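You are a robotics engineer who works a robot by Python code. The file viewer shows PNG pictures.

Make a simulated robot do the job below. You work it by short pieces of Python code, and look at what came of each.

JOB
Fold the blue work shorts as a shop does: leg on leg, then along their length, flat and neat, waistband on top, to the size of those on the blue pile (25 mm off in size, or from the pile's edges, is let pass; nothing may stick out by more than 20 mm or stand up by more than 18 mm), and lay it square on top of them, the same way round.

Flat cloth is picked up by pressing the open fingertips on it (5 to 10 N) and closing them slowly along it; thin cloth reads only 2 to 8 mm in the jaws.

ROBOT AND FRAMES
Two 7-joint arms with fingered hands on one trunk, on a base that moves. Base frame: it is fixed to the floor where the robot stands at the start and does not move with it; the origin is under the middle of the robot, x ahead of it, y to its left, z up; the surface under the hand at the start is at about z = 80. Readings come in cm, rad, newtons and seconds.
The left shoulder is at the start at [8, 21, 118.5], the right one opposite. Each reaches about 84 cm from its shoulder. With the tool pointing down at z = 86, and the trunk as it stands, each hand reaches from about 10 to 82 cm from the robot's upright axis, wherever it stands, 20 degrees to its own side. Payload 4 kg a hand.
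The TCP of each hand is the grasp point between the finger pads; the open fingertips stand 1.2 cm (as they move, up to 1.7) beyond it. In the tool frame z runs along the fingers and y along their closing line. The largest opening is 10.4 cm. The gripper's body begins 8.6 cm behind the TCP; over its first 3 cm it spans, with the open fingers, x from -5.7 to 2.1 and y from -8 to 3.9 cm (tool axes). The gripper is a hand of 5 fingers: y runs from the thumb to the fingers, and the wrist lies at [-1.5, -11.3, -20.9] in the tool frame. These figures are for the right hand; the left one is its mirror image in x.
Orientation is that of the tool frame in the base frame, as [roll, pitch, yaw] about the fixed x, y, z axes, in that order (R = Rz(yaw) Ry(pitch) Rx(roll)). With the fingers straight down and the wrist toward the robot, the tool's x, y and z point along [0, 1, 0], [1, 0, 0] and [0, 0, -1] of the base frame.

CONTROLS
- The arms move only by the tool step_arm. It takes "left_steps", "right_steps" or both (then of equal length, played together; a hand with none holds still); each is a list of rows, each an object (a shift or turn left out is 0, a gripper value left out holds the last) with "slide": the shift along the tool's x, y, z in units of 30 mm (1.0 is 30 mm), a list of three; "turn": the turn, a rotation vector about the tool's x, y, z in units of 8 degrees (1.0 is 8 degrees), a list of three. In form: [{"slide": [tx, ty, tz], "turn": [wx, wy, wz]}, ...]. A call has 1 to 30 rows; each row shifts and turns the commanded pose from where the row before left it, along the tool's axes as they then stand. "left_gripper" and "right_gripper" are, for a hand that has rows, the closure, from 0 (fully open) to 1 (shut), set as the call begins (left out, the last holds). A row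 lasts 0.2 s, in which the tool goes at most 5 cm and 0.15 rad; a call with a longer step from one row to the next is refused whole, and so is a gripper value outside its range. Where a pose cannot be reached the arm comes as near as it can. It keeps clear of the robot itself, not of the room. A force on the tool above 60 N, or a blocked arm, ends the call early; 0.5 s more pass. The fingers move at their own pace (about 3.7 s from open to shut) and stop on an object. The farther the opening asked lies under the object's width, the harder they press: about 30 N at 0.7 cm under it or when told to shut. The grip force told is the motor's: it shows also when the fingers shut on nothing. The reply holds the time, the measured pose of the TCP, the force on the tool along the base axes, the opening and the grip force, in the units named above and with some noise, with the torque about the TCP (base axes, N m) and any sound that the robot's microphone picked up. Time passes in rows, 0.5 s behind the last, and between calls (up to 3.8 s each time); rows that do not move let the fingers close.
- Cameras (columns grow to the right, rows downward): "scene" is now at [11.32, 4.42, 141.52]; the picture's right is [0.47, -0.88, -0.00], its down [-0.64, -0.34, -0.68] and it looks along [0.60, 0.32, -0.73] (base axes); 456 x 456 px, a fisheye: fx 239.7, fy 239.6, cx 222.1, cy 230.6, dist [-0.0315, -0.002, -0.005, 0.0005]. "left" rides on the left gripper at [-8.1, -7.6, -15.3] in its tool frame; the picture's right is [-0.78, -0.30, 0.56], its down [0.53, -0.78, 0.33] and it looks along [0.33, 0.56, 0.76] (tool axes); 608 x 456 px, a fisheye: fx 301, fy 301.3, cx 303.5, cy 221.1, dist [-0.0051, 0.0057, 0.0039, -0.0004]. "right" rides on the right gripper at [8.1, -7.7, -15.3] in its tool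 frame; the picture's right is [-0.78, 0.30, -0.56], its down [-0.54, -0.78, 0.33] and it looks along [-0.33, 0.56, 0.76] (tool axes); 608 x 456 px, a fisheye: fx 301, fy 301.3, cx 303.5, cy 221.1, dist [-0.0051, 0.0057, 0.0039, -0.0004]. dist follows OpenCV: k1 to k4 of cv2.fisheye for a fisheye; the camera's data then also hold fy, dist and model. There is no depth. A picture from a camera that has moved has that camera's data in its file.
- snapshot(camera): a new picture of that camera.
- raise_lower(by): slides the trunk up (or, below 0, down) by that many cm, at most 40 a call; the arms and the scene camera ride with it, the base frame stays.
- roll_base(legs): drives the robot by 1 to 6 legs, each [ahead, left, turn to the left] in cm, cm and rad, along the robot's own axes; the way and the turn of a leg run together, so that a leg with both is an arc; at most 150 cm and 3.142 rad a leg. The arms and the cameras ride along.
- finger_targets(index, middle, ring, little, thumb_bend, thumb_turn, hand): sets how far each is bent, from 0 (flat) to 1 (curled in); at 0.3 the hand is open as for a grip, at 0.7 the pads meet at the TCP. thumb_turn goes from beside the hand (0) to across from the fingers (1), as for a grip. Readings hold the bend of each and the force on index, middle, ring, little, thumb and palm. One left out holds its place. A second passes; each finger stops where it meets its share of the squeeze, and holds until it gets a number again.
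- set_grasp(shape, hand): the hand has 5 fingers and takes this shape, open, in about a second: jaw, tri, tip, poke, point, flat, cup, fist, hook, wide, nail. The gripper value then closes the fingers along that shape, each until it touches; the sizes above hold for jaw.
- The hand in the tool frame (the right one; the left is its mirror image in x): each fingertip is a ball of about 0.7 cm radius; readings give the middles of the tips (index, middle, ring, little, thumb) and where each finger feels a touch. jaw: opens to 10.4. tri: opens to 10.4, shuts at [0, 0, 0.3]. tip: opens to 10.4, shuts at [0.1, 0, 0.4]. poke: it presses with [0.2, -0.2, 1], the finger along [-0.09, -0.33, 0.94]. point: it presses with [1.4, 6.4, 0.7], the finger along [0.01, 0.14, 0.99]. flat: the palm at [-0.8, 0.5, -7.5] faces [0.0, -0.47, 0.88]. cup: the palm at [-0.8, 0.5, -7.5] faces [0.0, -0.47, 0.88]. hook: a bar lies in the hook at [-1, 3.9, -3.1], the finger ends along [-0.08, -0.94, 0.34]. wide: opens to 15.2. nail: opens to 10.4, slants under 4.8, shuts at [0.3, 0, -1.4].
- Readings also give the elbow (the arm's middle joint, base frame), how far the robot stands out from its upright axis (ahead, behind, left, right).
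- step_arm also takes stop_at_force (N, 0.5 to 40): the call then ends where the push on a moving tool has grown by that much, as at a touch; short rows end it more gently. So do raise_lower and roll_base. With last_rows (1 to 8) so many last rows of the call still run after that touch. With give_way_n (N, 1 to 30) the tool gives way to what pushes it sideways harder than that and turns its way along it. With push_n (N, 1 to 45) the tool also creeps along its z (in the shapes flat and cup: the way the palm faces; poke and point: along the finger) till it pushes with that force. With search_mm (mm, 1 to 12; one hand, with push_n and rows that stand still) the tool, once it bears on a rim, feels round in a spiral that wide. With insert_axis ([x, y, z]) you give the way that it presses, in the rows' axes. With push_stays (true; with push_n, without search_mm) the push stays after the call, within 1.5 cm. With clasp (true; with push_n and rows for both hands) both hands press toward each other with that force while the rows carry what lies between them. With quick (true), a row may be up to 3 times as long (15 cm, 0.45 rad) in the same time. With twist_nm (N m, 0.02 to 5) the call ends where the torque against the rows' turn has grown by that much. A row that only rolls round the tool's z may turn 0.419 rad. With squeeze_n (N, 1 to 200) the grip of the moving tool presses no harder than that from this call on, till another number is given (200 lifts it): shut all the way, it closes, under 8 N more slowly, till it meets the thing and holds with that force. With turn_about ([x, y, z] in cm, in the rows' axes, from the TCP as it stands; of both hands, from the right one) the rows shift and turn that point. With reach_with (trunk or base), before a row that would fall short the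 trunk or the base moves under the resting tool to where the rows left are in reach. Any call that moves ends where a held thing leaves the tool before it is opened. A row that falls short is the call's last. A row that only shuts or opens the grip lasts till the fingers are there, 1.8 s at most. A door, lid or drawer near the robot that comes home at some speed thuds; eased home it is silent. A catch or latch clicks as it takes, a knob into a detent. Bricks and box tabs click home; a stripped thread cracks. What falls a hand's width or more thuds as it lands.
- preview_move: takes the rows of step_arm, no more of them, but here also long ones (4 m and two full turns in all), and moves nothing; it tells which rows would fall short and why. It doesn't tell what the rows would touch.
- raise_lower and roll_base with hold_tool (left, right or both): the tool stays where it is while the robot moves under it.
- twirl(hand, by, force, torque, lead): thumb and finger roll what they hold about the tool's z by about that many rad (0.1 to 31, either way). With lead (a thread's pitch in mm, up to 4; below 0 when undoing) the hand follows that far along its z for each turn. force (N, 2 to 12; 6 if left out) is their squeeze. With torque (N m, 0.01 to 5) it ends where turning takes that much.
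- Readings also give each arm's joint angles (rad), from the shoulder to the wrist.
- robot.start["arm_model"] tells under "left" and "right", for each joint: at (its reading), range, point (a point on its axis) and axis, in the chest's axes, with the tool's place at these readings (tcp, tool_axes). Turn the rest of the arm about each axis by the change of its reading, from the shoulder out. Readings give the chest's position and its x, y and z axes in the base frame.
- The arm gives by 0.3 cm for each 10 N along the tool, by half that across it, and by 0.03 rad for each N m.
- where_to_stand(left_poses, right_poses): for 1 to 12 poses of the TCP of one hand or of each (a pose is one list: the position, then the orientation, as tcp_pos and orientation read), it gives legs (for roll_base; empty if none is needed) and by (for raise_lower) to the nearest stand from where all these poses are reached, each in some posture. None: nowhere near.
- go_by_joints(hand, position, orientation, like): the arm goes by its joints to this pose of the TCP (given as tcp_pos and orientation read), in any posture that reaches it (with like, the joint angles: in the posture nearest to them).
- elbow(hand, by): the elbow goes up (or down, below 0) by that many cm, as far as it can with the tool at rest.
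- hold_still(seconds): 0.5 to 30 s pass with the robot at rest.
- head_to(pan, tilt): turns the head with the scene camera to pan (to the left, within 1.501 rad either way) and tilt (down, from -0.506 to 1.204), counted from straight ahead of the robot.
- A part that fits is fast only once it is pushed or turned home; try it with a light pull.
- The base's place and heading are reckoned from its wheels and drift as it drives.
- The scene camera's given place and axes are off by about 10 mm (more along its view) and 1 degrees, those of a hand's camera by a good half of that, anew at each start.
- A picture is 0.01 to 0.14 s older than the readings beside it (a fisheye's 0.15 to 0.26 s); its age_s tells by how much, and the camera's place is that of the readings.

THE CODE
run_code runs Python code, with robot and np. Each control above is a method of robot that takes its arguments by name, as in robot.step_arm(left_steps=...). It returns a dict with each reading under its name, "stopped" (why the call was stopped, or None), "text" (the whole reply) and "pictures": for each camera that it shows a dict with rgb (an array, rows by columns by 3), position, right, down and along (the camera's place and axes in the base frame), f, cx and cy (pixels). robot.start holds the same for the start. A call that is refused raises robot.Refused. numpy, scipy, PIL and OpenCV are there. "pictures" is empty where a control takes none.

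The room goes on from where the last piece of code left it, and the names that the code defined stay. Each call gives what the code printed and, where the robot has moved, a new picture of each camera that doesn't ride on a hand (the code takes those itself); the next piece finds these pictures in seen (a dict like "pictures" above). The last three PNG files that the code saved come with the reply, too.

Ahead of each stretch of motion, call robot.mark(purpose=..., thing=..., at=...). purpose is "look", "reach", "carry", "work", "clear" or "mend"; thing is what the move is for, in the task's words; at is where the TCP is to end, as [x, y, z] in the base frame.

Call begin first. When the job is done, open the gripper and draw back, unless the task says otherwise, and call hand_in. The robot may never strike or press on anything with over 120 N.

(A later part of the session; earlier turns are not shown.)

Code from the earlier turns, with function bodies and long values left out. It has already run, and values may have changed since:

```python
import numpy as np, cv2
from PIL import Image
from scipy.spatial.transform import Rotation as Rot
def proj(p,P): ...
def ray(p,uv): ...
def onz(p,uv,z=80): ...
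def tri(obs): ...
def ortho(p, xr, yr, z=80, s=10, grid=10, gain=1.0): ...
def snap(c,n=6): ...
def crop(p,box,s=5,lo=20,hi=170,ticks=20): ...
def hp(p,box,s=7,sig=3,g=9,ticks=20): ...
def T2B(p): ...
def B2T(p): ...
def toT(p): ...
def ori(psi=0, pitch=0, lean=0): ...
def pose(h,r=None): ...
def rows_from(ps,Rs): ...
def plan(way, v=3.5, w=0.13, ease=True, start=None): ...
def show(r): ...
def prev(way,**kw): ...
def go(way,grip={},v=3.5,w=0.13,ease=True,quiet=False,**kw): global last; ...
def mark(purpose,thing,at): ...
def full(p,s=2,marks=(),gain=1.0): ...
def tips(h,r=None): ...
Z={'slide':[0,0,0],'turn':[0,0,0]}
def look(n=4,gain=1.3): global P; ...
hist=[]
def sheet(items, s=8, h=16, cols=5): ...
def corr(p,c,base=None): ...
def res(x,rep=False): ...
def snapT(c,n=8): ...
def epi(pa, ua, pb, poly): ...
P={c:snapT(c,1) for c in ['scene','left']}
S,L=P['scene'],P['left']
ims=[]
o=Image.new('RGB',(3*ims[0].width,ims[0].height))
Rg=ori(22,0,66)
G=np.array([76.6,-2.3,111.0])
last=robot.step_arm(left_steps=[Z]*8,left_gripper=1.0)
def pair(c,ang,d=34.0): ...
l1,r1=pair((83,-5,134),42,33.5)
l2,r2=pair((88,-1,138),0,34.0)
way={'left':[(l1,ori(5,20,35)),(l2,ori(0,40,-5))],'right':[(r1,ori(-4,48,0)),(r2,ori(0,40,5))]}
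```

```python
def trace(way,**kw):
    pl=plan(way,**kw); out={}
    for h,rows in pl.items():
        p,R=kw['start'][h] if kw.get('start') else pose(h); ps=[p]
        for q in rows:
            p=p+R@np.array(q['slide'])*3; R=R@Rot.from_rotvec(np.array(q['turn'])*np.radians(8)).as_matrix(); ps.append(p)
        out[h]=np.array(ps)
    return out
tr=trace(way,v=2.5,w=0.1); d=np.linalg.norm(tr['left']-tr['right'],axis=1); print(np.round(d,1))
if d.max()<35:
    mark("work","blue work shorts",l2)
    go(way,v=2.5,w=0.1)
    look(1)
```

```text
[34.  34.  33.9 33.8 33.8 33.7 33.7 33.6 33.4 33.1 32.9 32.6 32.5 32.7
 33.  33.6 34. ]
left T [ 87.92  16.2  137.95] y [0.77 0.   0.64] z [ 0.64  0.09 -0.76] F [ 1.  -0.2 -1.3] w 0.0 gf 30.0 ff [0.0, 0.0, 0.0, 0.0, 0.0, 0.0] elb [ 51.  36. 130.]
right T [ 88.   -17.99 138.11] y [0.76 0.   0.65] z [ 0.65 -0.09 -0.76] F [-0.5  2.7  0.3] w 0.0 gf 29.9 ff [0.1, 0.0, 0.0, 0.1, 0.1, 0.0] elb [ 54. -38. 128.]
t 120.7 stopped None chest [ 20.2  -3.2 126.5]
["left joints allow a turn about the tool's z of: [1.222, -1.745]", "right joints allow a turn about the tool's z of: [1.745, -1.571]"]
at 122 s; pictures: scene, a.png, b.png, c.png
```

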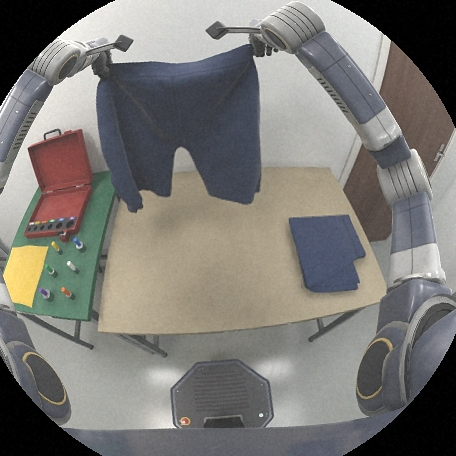

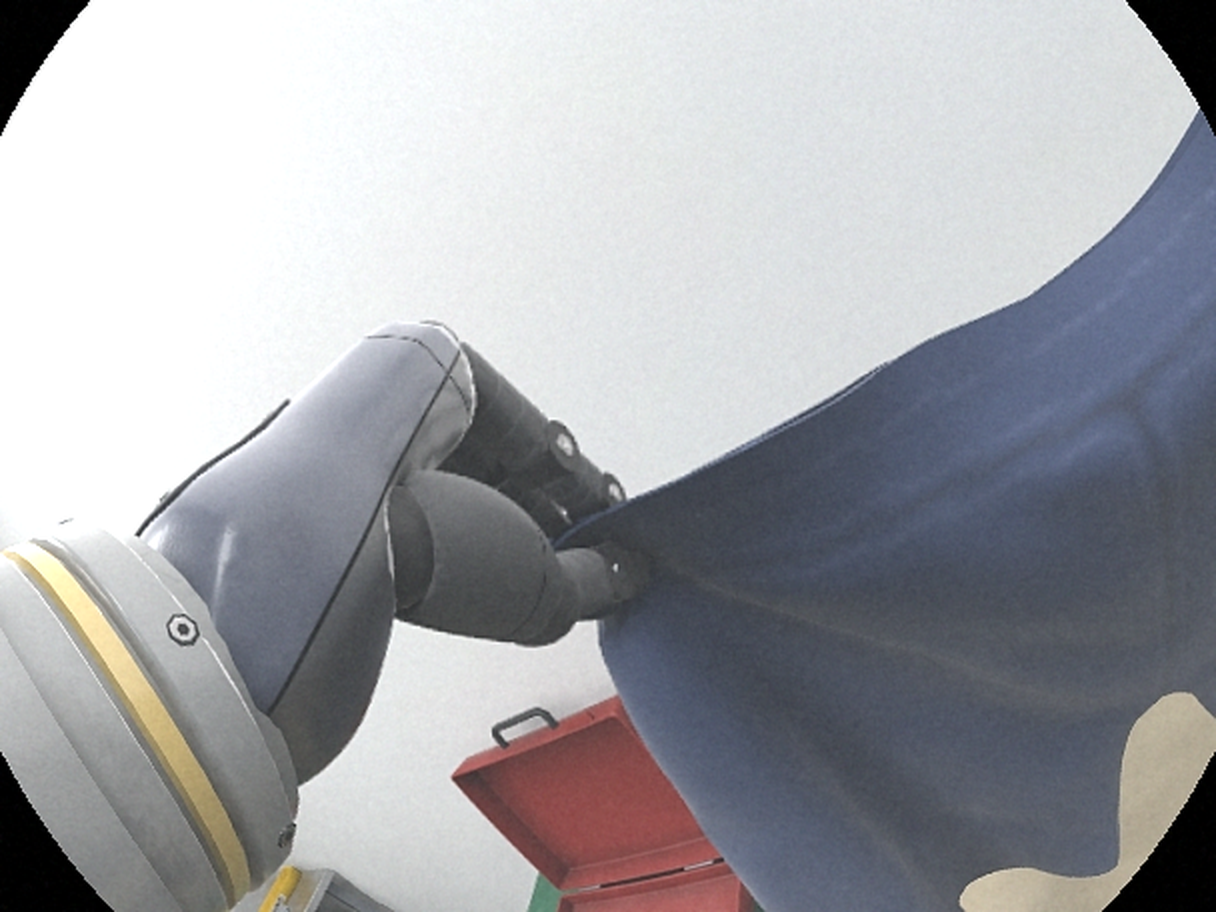

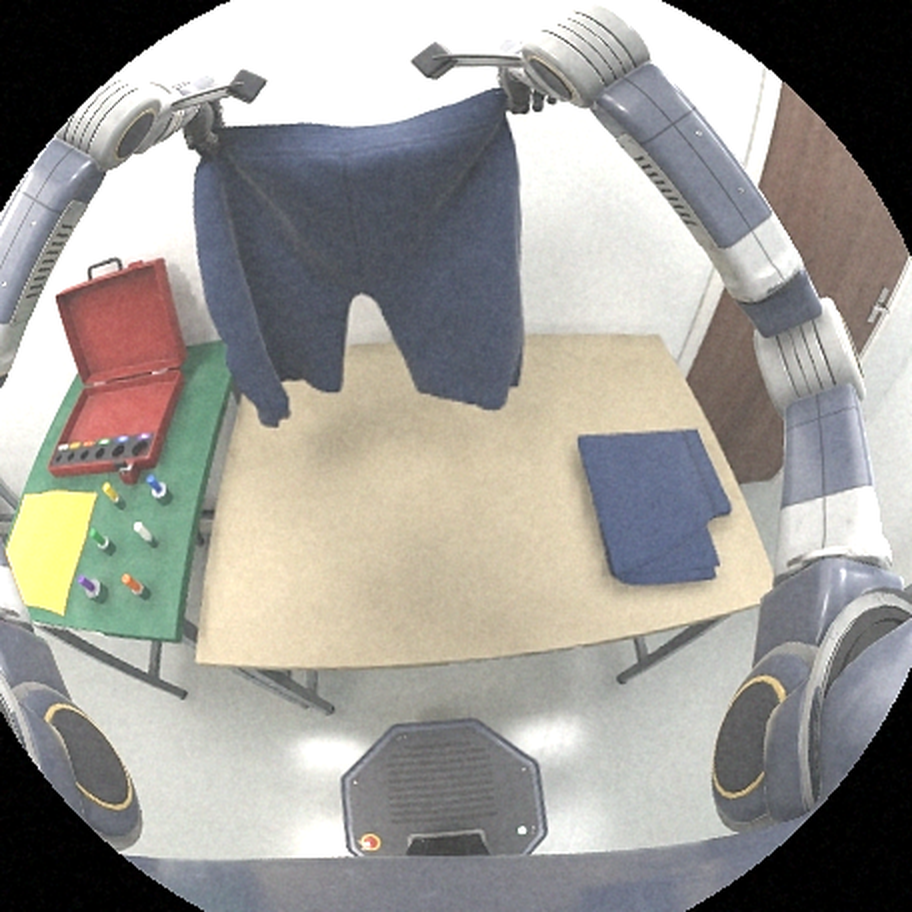

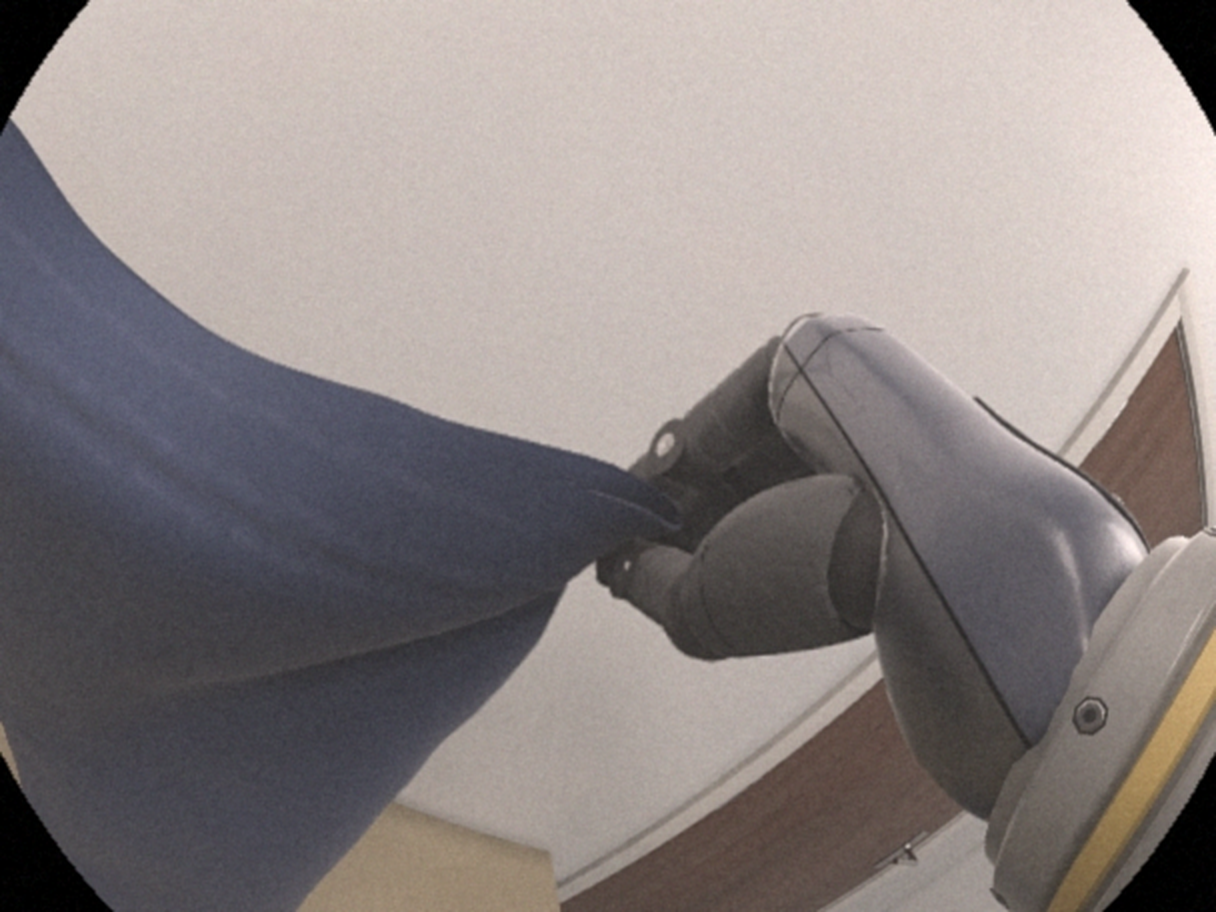

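```python
fr=[snapT('scene',1) for i in range(2)]
S=fr[-1]
crop(S,(80,30,290,230),s=6,lo=20,hi=130,ticks=10).save('a.png')
crop(snapT('left',1),(280,200,608,456),s=4,lo=20,hi=130).save('b.png')
```

```text
at 128 s; pictures: a.png, b.png
```

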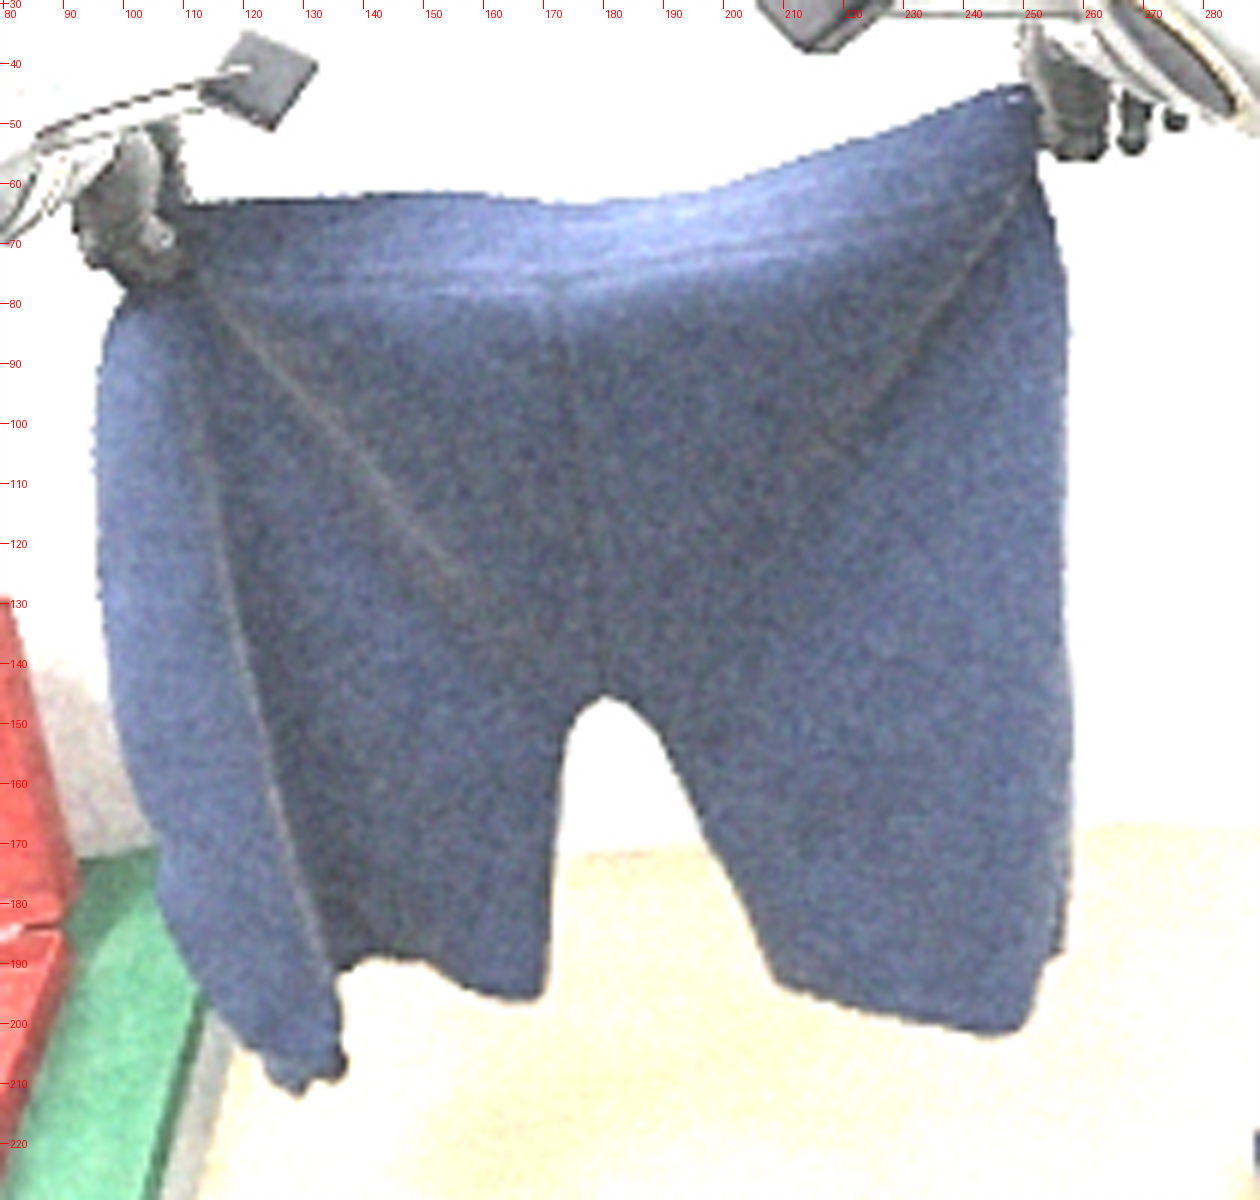

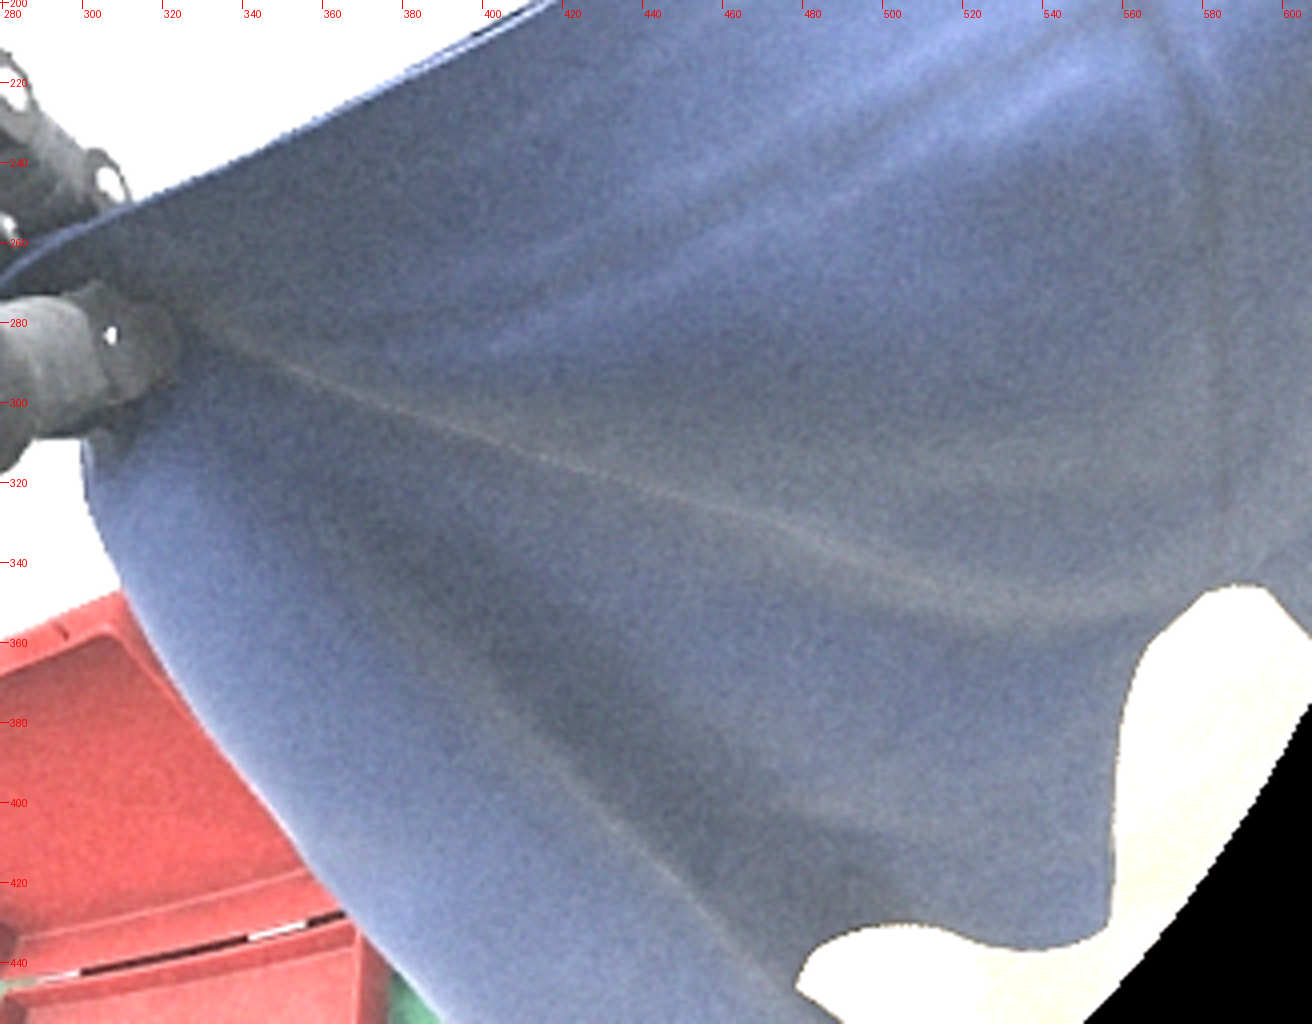

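```python
L=snapT('left',1)
print('inner hem',tri([(S,(170,195)),(L,(556,432))]))
print('crotch',tri([(S,(180,145.5)),(L,(588,346))]))
gl=pose('left')[0]; gr=pose('right')[0]
def onsphere(p,uv,c,r):
    d=ray(p,uv); o=p['position']-c; b=d@o; q=b*b-(o@o-r*r)
    return [np.round(p['position']+d*(-b+s*np.sqrt(max(q,0))),1) for s in (-1,1)]
for n,uv,g in [('A?',(128,212),gl),('ridge',(137,207),gl),('left',(105,177),gl),('back',(142,189),gl),('Rridge',(247,202),gr),('A2',(256,188),gr)]:
    print(n,[onsphere(S,uv,g,r)[1] for r in (44,46)],[onsphere(S,uv,g,r)[0] for r in (44,46)])
crop(S,(95,160,160,220),s=14,lo=20,hi=130,ticks=10).save('a.png')
```

```text
inner hem (array([87.84683451,  6.80870756, 94.84581535]), [array([-0.6,  0.2]), array([ 1.2, -1. ])])
crotch (array([ 88.20953989,   0.8539613 , 113.26203497]), [array([ 1.4, -0.9]), array([-2.5,  3.9])])
A? [array([82.5, 20.2, 94.5]), array([84.5, 21.2, 92.3])] [array([ 46.4,   2.5, 133. ]), array([ 44.4,   1.5, 135.2])]
ridge [array([84.7, 17.5, 94.1]), array([86.7, 18.4, 92. ])] [array([ 46.7,   1.6, 133.3]), array([ 44.7,   0.7, 135.3])]
left [array([98. , 31.2, 97.8]), array([99.7, 32.2, 96.5])] [array([ 46. ,   3. , 137.6]), array([ 44.2,   2. , 139. ])]
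back [array([92.9, 16.9, 94.2]), array([94.9, 17.6, 92.5])] [array([ 46.9,   0.7, 135.2]), array([ 44.9,  -0. , 136.9])]
Rridge [array([ 82.7, -17.5,  94.4]), array([ 84.8, -18. ,  92.2])] [array([ 45.4,  -7.8, 134.2]), array([ 43.3,  -7.3, 136.4])]
A2 [array([ 89. , -21.6,  94.3]), array([ 91. , -22.2,  92.4])] [array([ 45.1,  -8.3, 135.9]), array([ 43.2,  -7.7, 137.8])]
at 129 s; pictures: a.png
```

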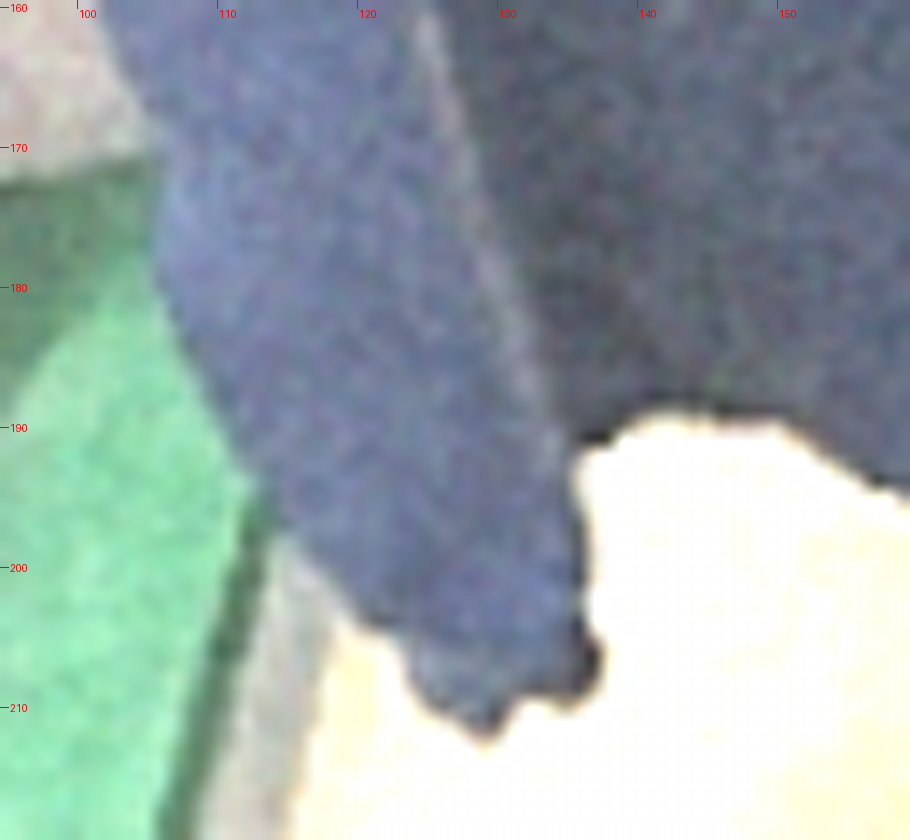

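```python
mark("work","blue work shorts",pose('left')[0])
last=robot.roll_base(legs=[[-11,2,0]],hold_tool='both'); show(last); print(last['robot x, y, heading'])
def both(c,pitch,d=34.6,yaw=0):
    c=np.array(c,float); v=np.array([0,d/2,0])
    return (c+v,ori(-yaw,pitch,-4)),(c-v,ori(yaw,pitch,4))
def mk(lst):
    b=[both(*a) for a in lst]; return {'left':[x[0] for x in b],'right':[x[1] for x in b]}
wayA=mk([((96,6,130),42)])
prev(wayA,v=1.5)
wayB=mk([((96,6,130),42),((94,6,124),42),((84,1.5,115),44),((70,-1,102),46),((58,-1,91),50),((47.5,-1,84.5),55)])
prev(wayB,v=3.5)
```

```text
left T [ 88.06  16.05 137.92] y [0.76 0.   0.64] z [ 0.64  0.08 -0.76] F [-0.1 -0.4 -3.1] w 0.0 gf 30.3 ff [0.0, 0.0, 0.1, 0.0, 0.0, 0.0] elb [ 44.  31. 131.]
right T [ 88.   -18.14 138.16] y [ 0.76 -0.    0.65] z [ 0.64 -0.09 -0.76] F [0.1 1.6 2.2] w 0.0 gf 30.1 ff [0.1, 0.0, 0.1, 0.1, 0.0, 0.0] elb [ 45. -32. 130.]
t 132.1 stopped None chest [  9.3  -1.2 126.3]
[8.44, 2.5, 0.381]
10 rows: every row is in reach
left fingertips at the last pose, as now bent (base frame): [[81.1, 57.2, 129.9], [79.8, 58.7, 129.7], [79.1, 60.0, 130.1], [80.3, 62.1, 133.6], [79.9, 57.3, 129.1]]
right fingertips at the last pose, as now bent (base frame): [[93.6, 26.3, 129.8], [93.7, 24.3, 129.7], [94.2, 22.9, 130.0], [94.0, 21.3, 131.2], [93.3, 25.2, 129.8]]
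26 rows: every row is in reach
left fingertips at the last pose, as now bent (base frame): [[38.8, 32.5, 84.5], [37.5, 34.0, 84.2], [36.8, 35.3, 84.6], [37.2, 37.1, 88.4], [37.8, 32.7, 83.5]]
right fingertips at the last pose, as now bent (base frame): [[51.3, 1.6, 84.4], [51.5, -0.3, 84.1], [51.9, -1.8, 84.4], [51.5, -3.5, 85.5], [51.0, 0.6, 84.2]]
at 133 s; pictures: scene
```

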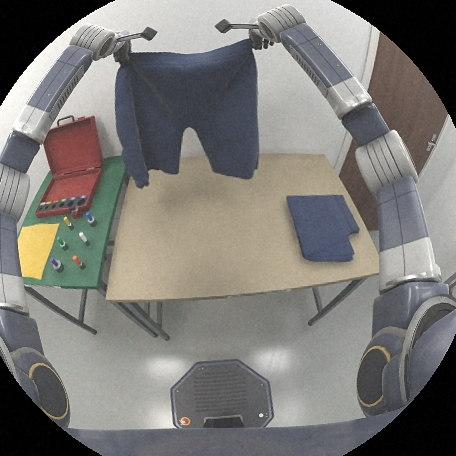

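```python
mark("work","blue work shorts",(83,18.5,114))
go(mk([((96,6,131),42)]),v=1.5,quiet=True)
go(mk([((94.5,5.5,124.5),42),((83,1,114),44)]),v=2)
look(1)
```

```text
left T [ 82.95  18.25 113.99] y [ 0.72 -0.    0.7 ] z [ 0.69  0.07 -0.72] F [ 0.5  1.4 -0.6] w 0.0 gf 29.6 ff [0.0, 0.0, 0.0, 0.0, 0.0, 0.0] elb [ 37.  36. 111.]
right T [ 82.8  -16.2  114.03] y [ 0.72 -0.    0.69] z [ 0.69 -0.07 -0.72] F [1.3 3.  1.6] w 0.0 gf 29.7 ff [0.0, 0.0, 0.0, 0.0, 0.0, 0.0] elb [ 39. -36. 112.]
t 140.6 stopped None chest [  9.3  -1.2 126.2]
["left joints allow a turn about the tool's z of: [0.698, -2.618]", "right joints allow a turn about the tool's z of: [2.443, -0.873]"]
at 141 s; pictures: scene, a.png, b.png, c.png
```

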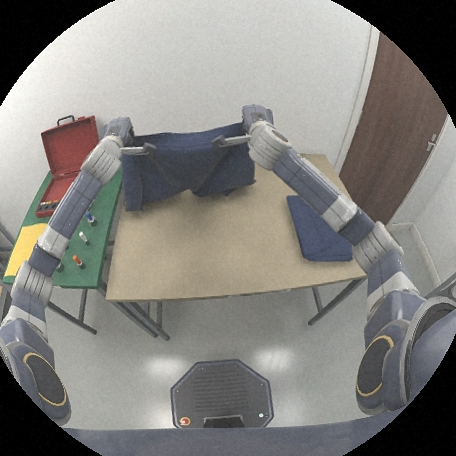

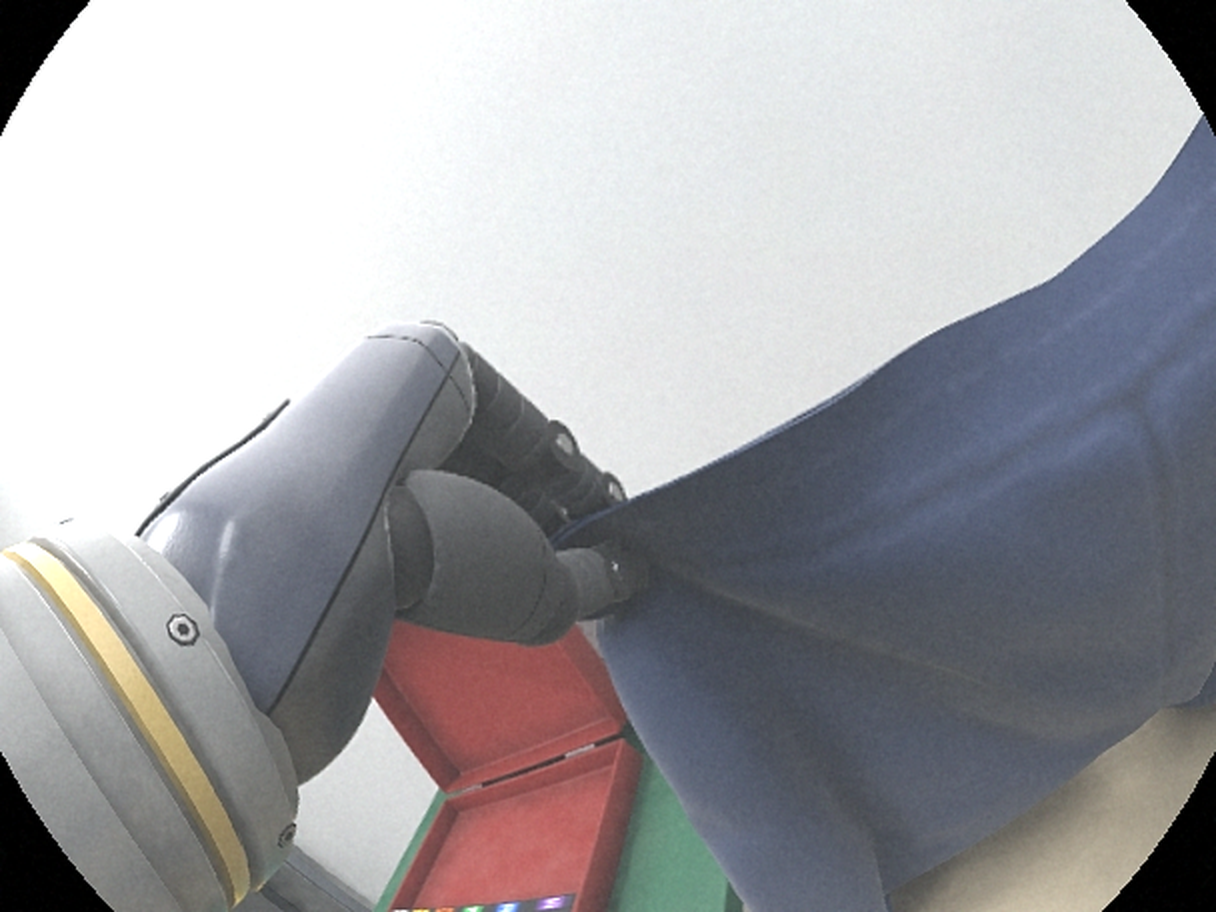

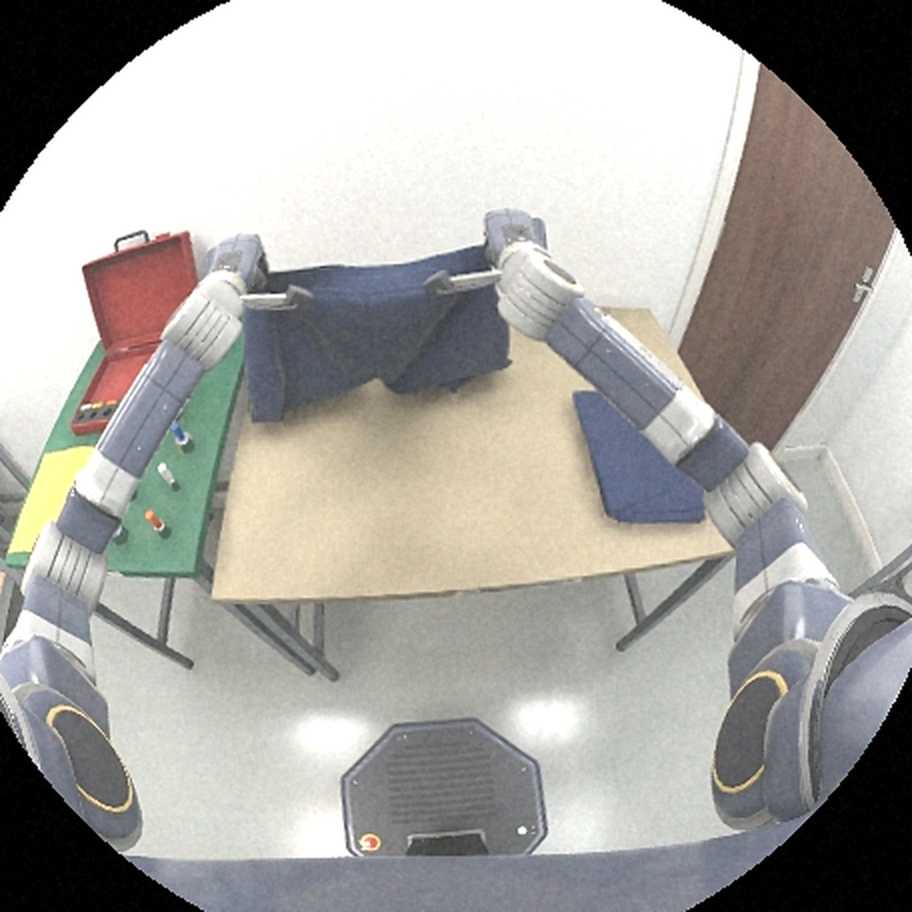

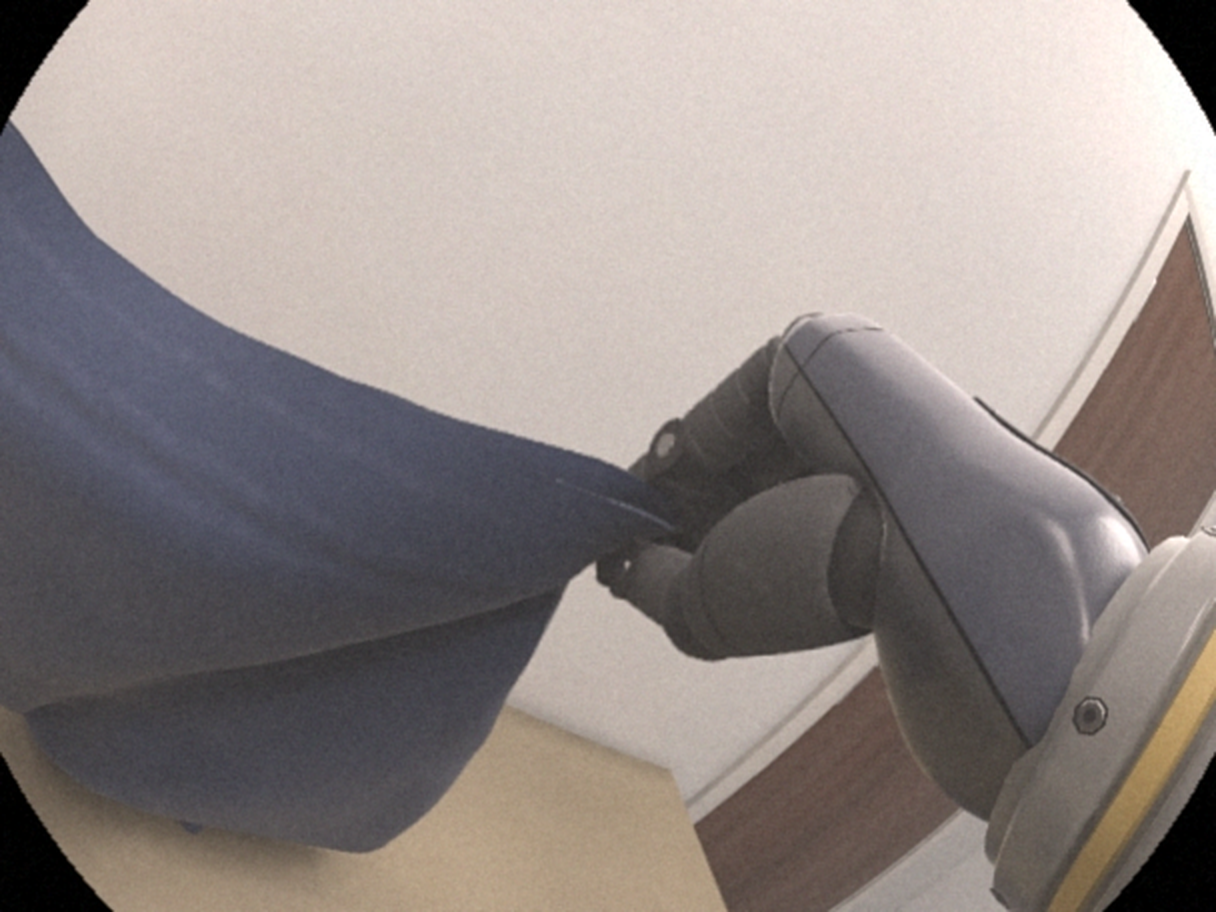

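```python
S=snapT('scene',8)
crop(S,(110,120,270,220),s=8,lo=20,hi=130,ticks=10).save('a.png')
for uv in [(126,210),(141,208),(123,195),(144,200),(186,190),(200,196),(255,183),(228,194)]: print(uv,np.round(onz(S,uv,80.5),1))
```

```text
(126, 210) [85.8 29.5 80.5]
(141, 208) [86.  23.1 80.5]
(123, 195) [94.9 32.5 80.5]
(144, 200) [90.4 22.3 80.5]
(186, 190) [93.9  4.8 80.5]
(200, 196) [89.7 -0.8 80.5]
(255, 183) [ 95.4 -24.2  80.5]
(228, 194) [ 89.7 -12.   80.5]
at 141 s; pictures: a.png
```

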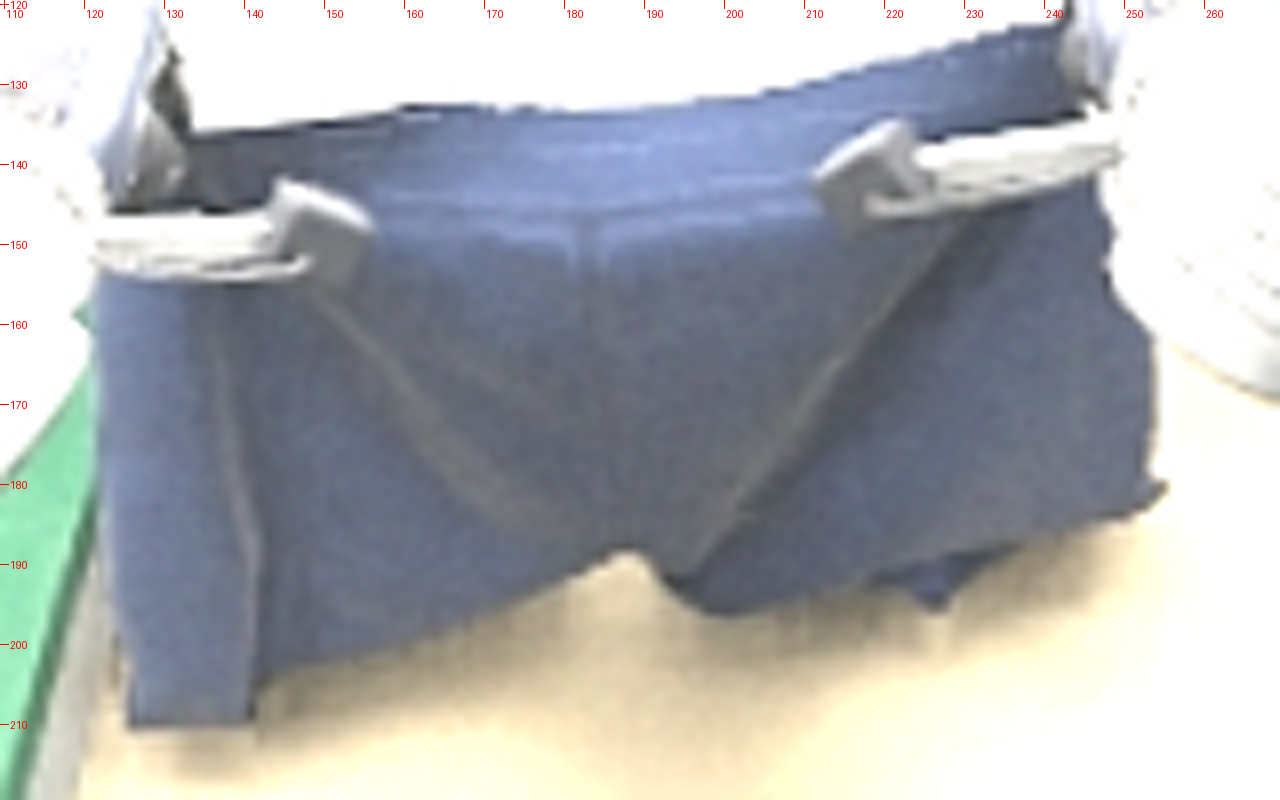

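```python
mark("work","blue work shorts",(49,16,88))
go(mk([((66,-2.5,106),46),((55,-2,95),50),((48.5,-1,87),54)]),v=2.5)
look(3)
ortho(P['scene'],(38,115),(-45,40),z=80.5,s=12,gain=1.6).save('b.png')
```

```text
left T [48.58 16.26 86.93] y [0.59 0.01 0.81] z [ 0.8   0.07 -0.59] F [ 0.9 -0.7 -1.6] w 0.0 gf 30.0 ff [0.1, 0.0, 0.0, 0.1, 0.1, 0.0] elb [ -2.  15. 104.]
right T [ 48.48 -18.24  86.84] y [0.58 0.   0.81] z [ 0.81 -0.07 -0.58] F [3.  2.6 3. ] w 0.0 gf 30.3 ff [0.1, 0.0, 0.1, 0.0, 0.1, 0.0] elb [ -2. -20. 103.]
t 147.0 stopped None chest [  8.9  -1.2 126.3]
["left joints allow a turn about the tool's z of: [1.571, 0.0]", "right joints allow a turn about the tool's z of: [0.349, -1.745]"]
at 147 s; pictures: scene, a.png, c.png, b.png
```

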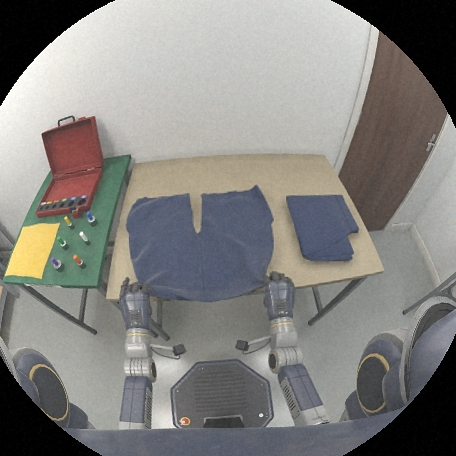

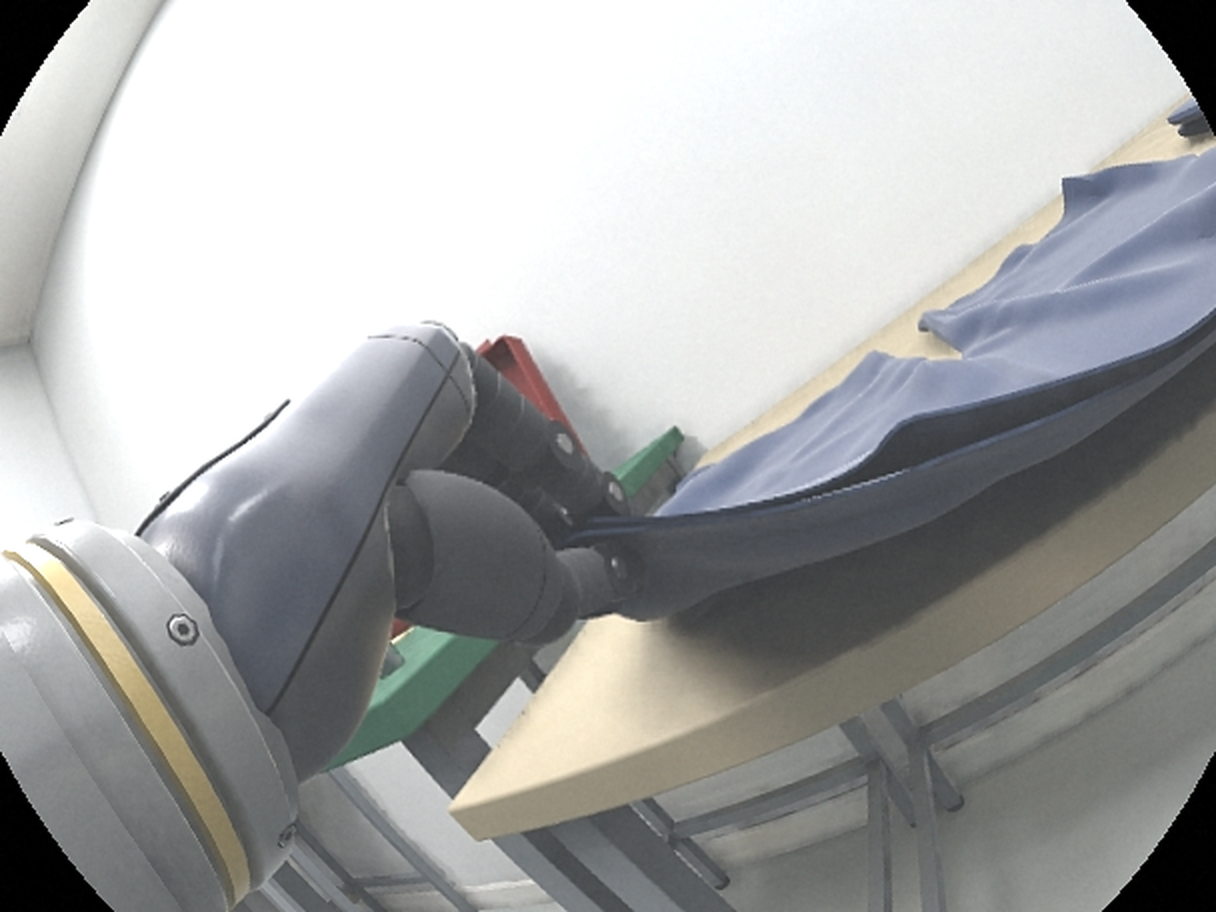

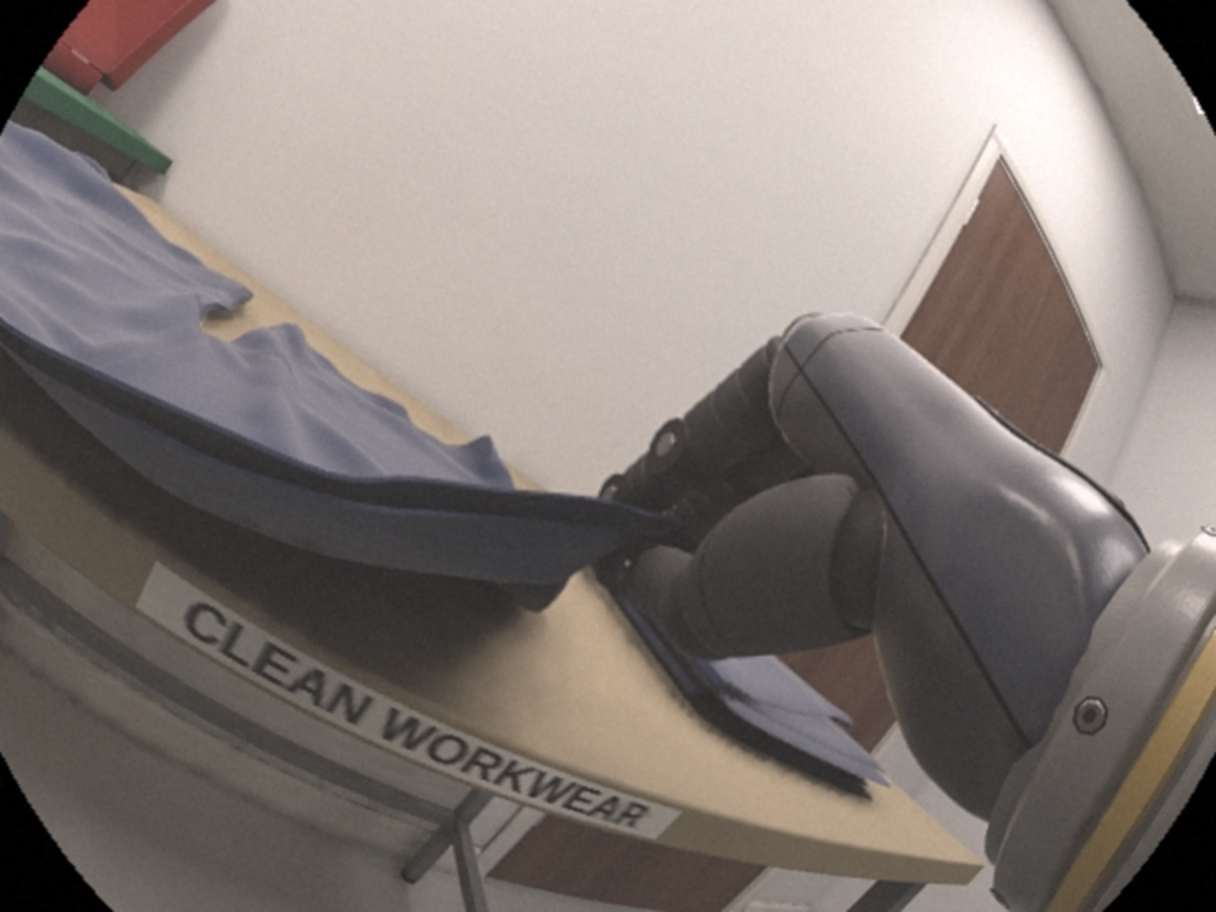

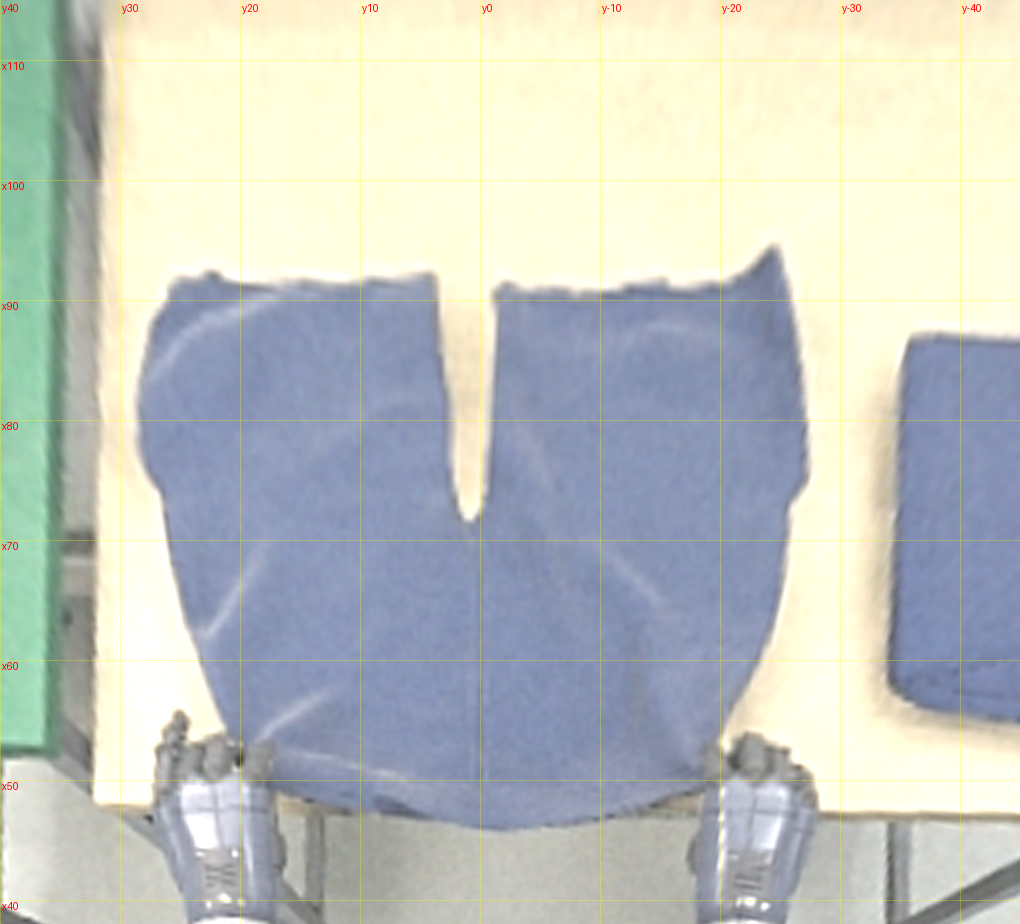

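```python
P={c:snapT(c,20) for c in ['scene','left','right']}; hist.append((P,last))
hp(P['scene'],(115,175,290,310),s=7,sig=4,g=7).save('a.png')
crop(P['left'],(320,50,608,280),s=4,lo=40,hi=170).save('b.png')
crop(P['right'],(0,50,300,320),s=4,lo=50,hi=170).save('c.png')
print(tri([(P['left'],(531,89)),(P['right'],(244,218))]), tri([(P['scene'],(257,185)),(P['right'],(244,218))]))
```

```text
(array([ 90.53754543, -23.19645637,  84.20351948]), [array([-0.1, -0.1]), array([-0.1,  0.1])]) (array([ 90.16450303, -23.40475795,  84.27892995]), [array([-0.7, -0. ]), array([1.2, 0.8])])
at 147 s; pictures: a.png, b.png, c.png
```

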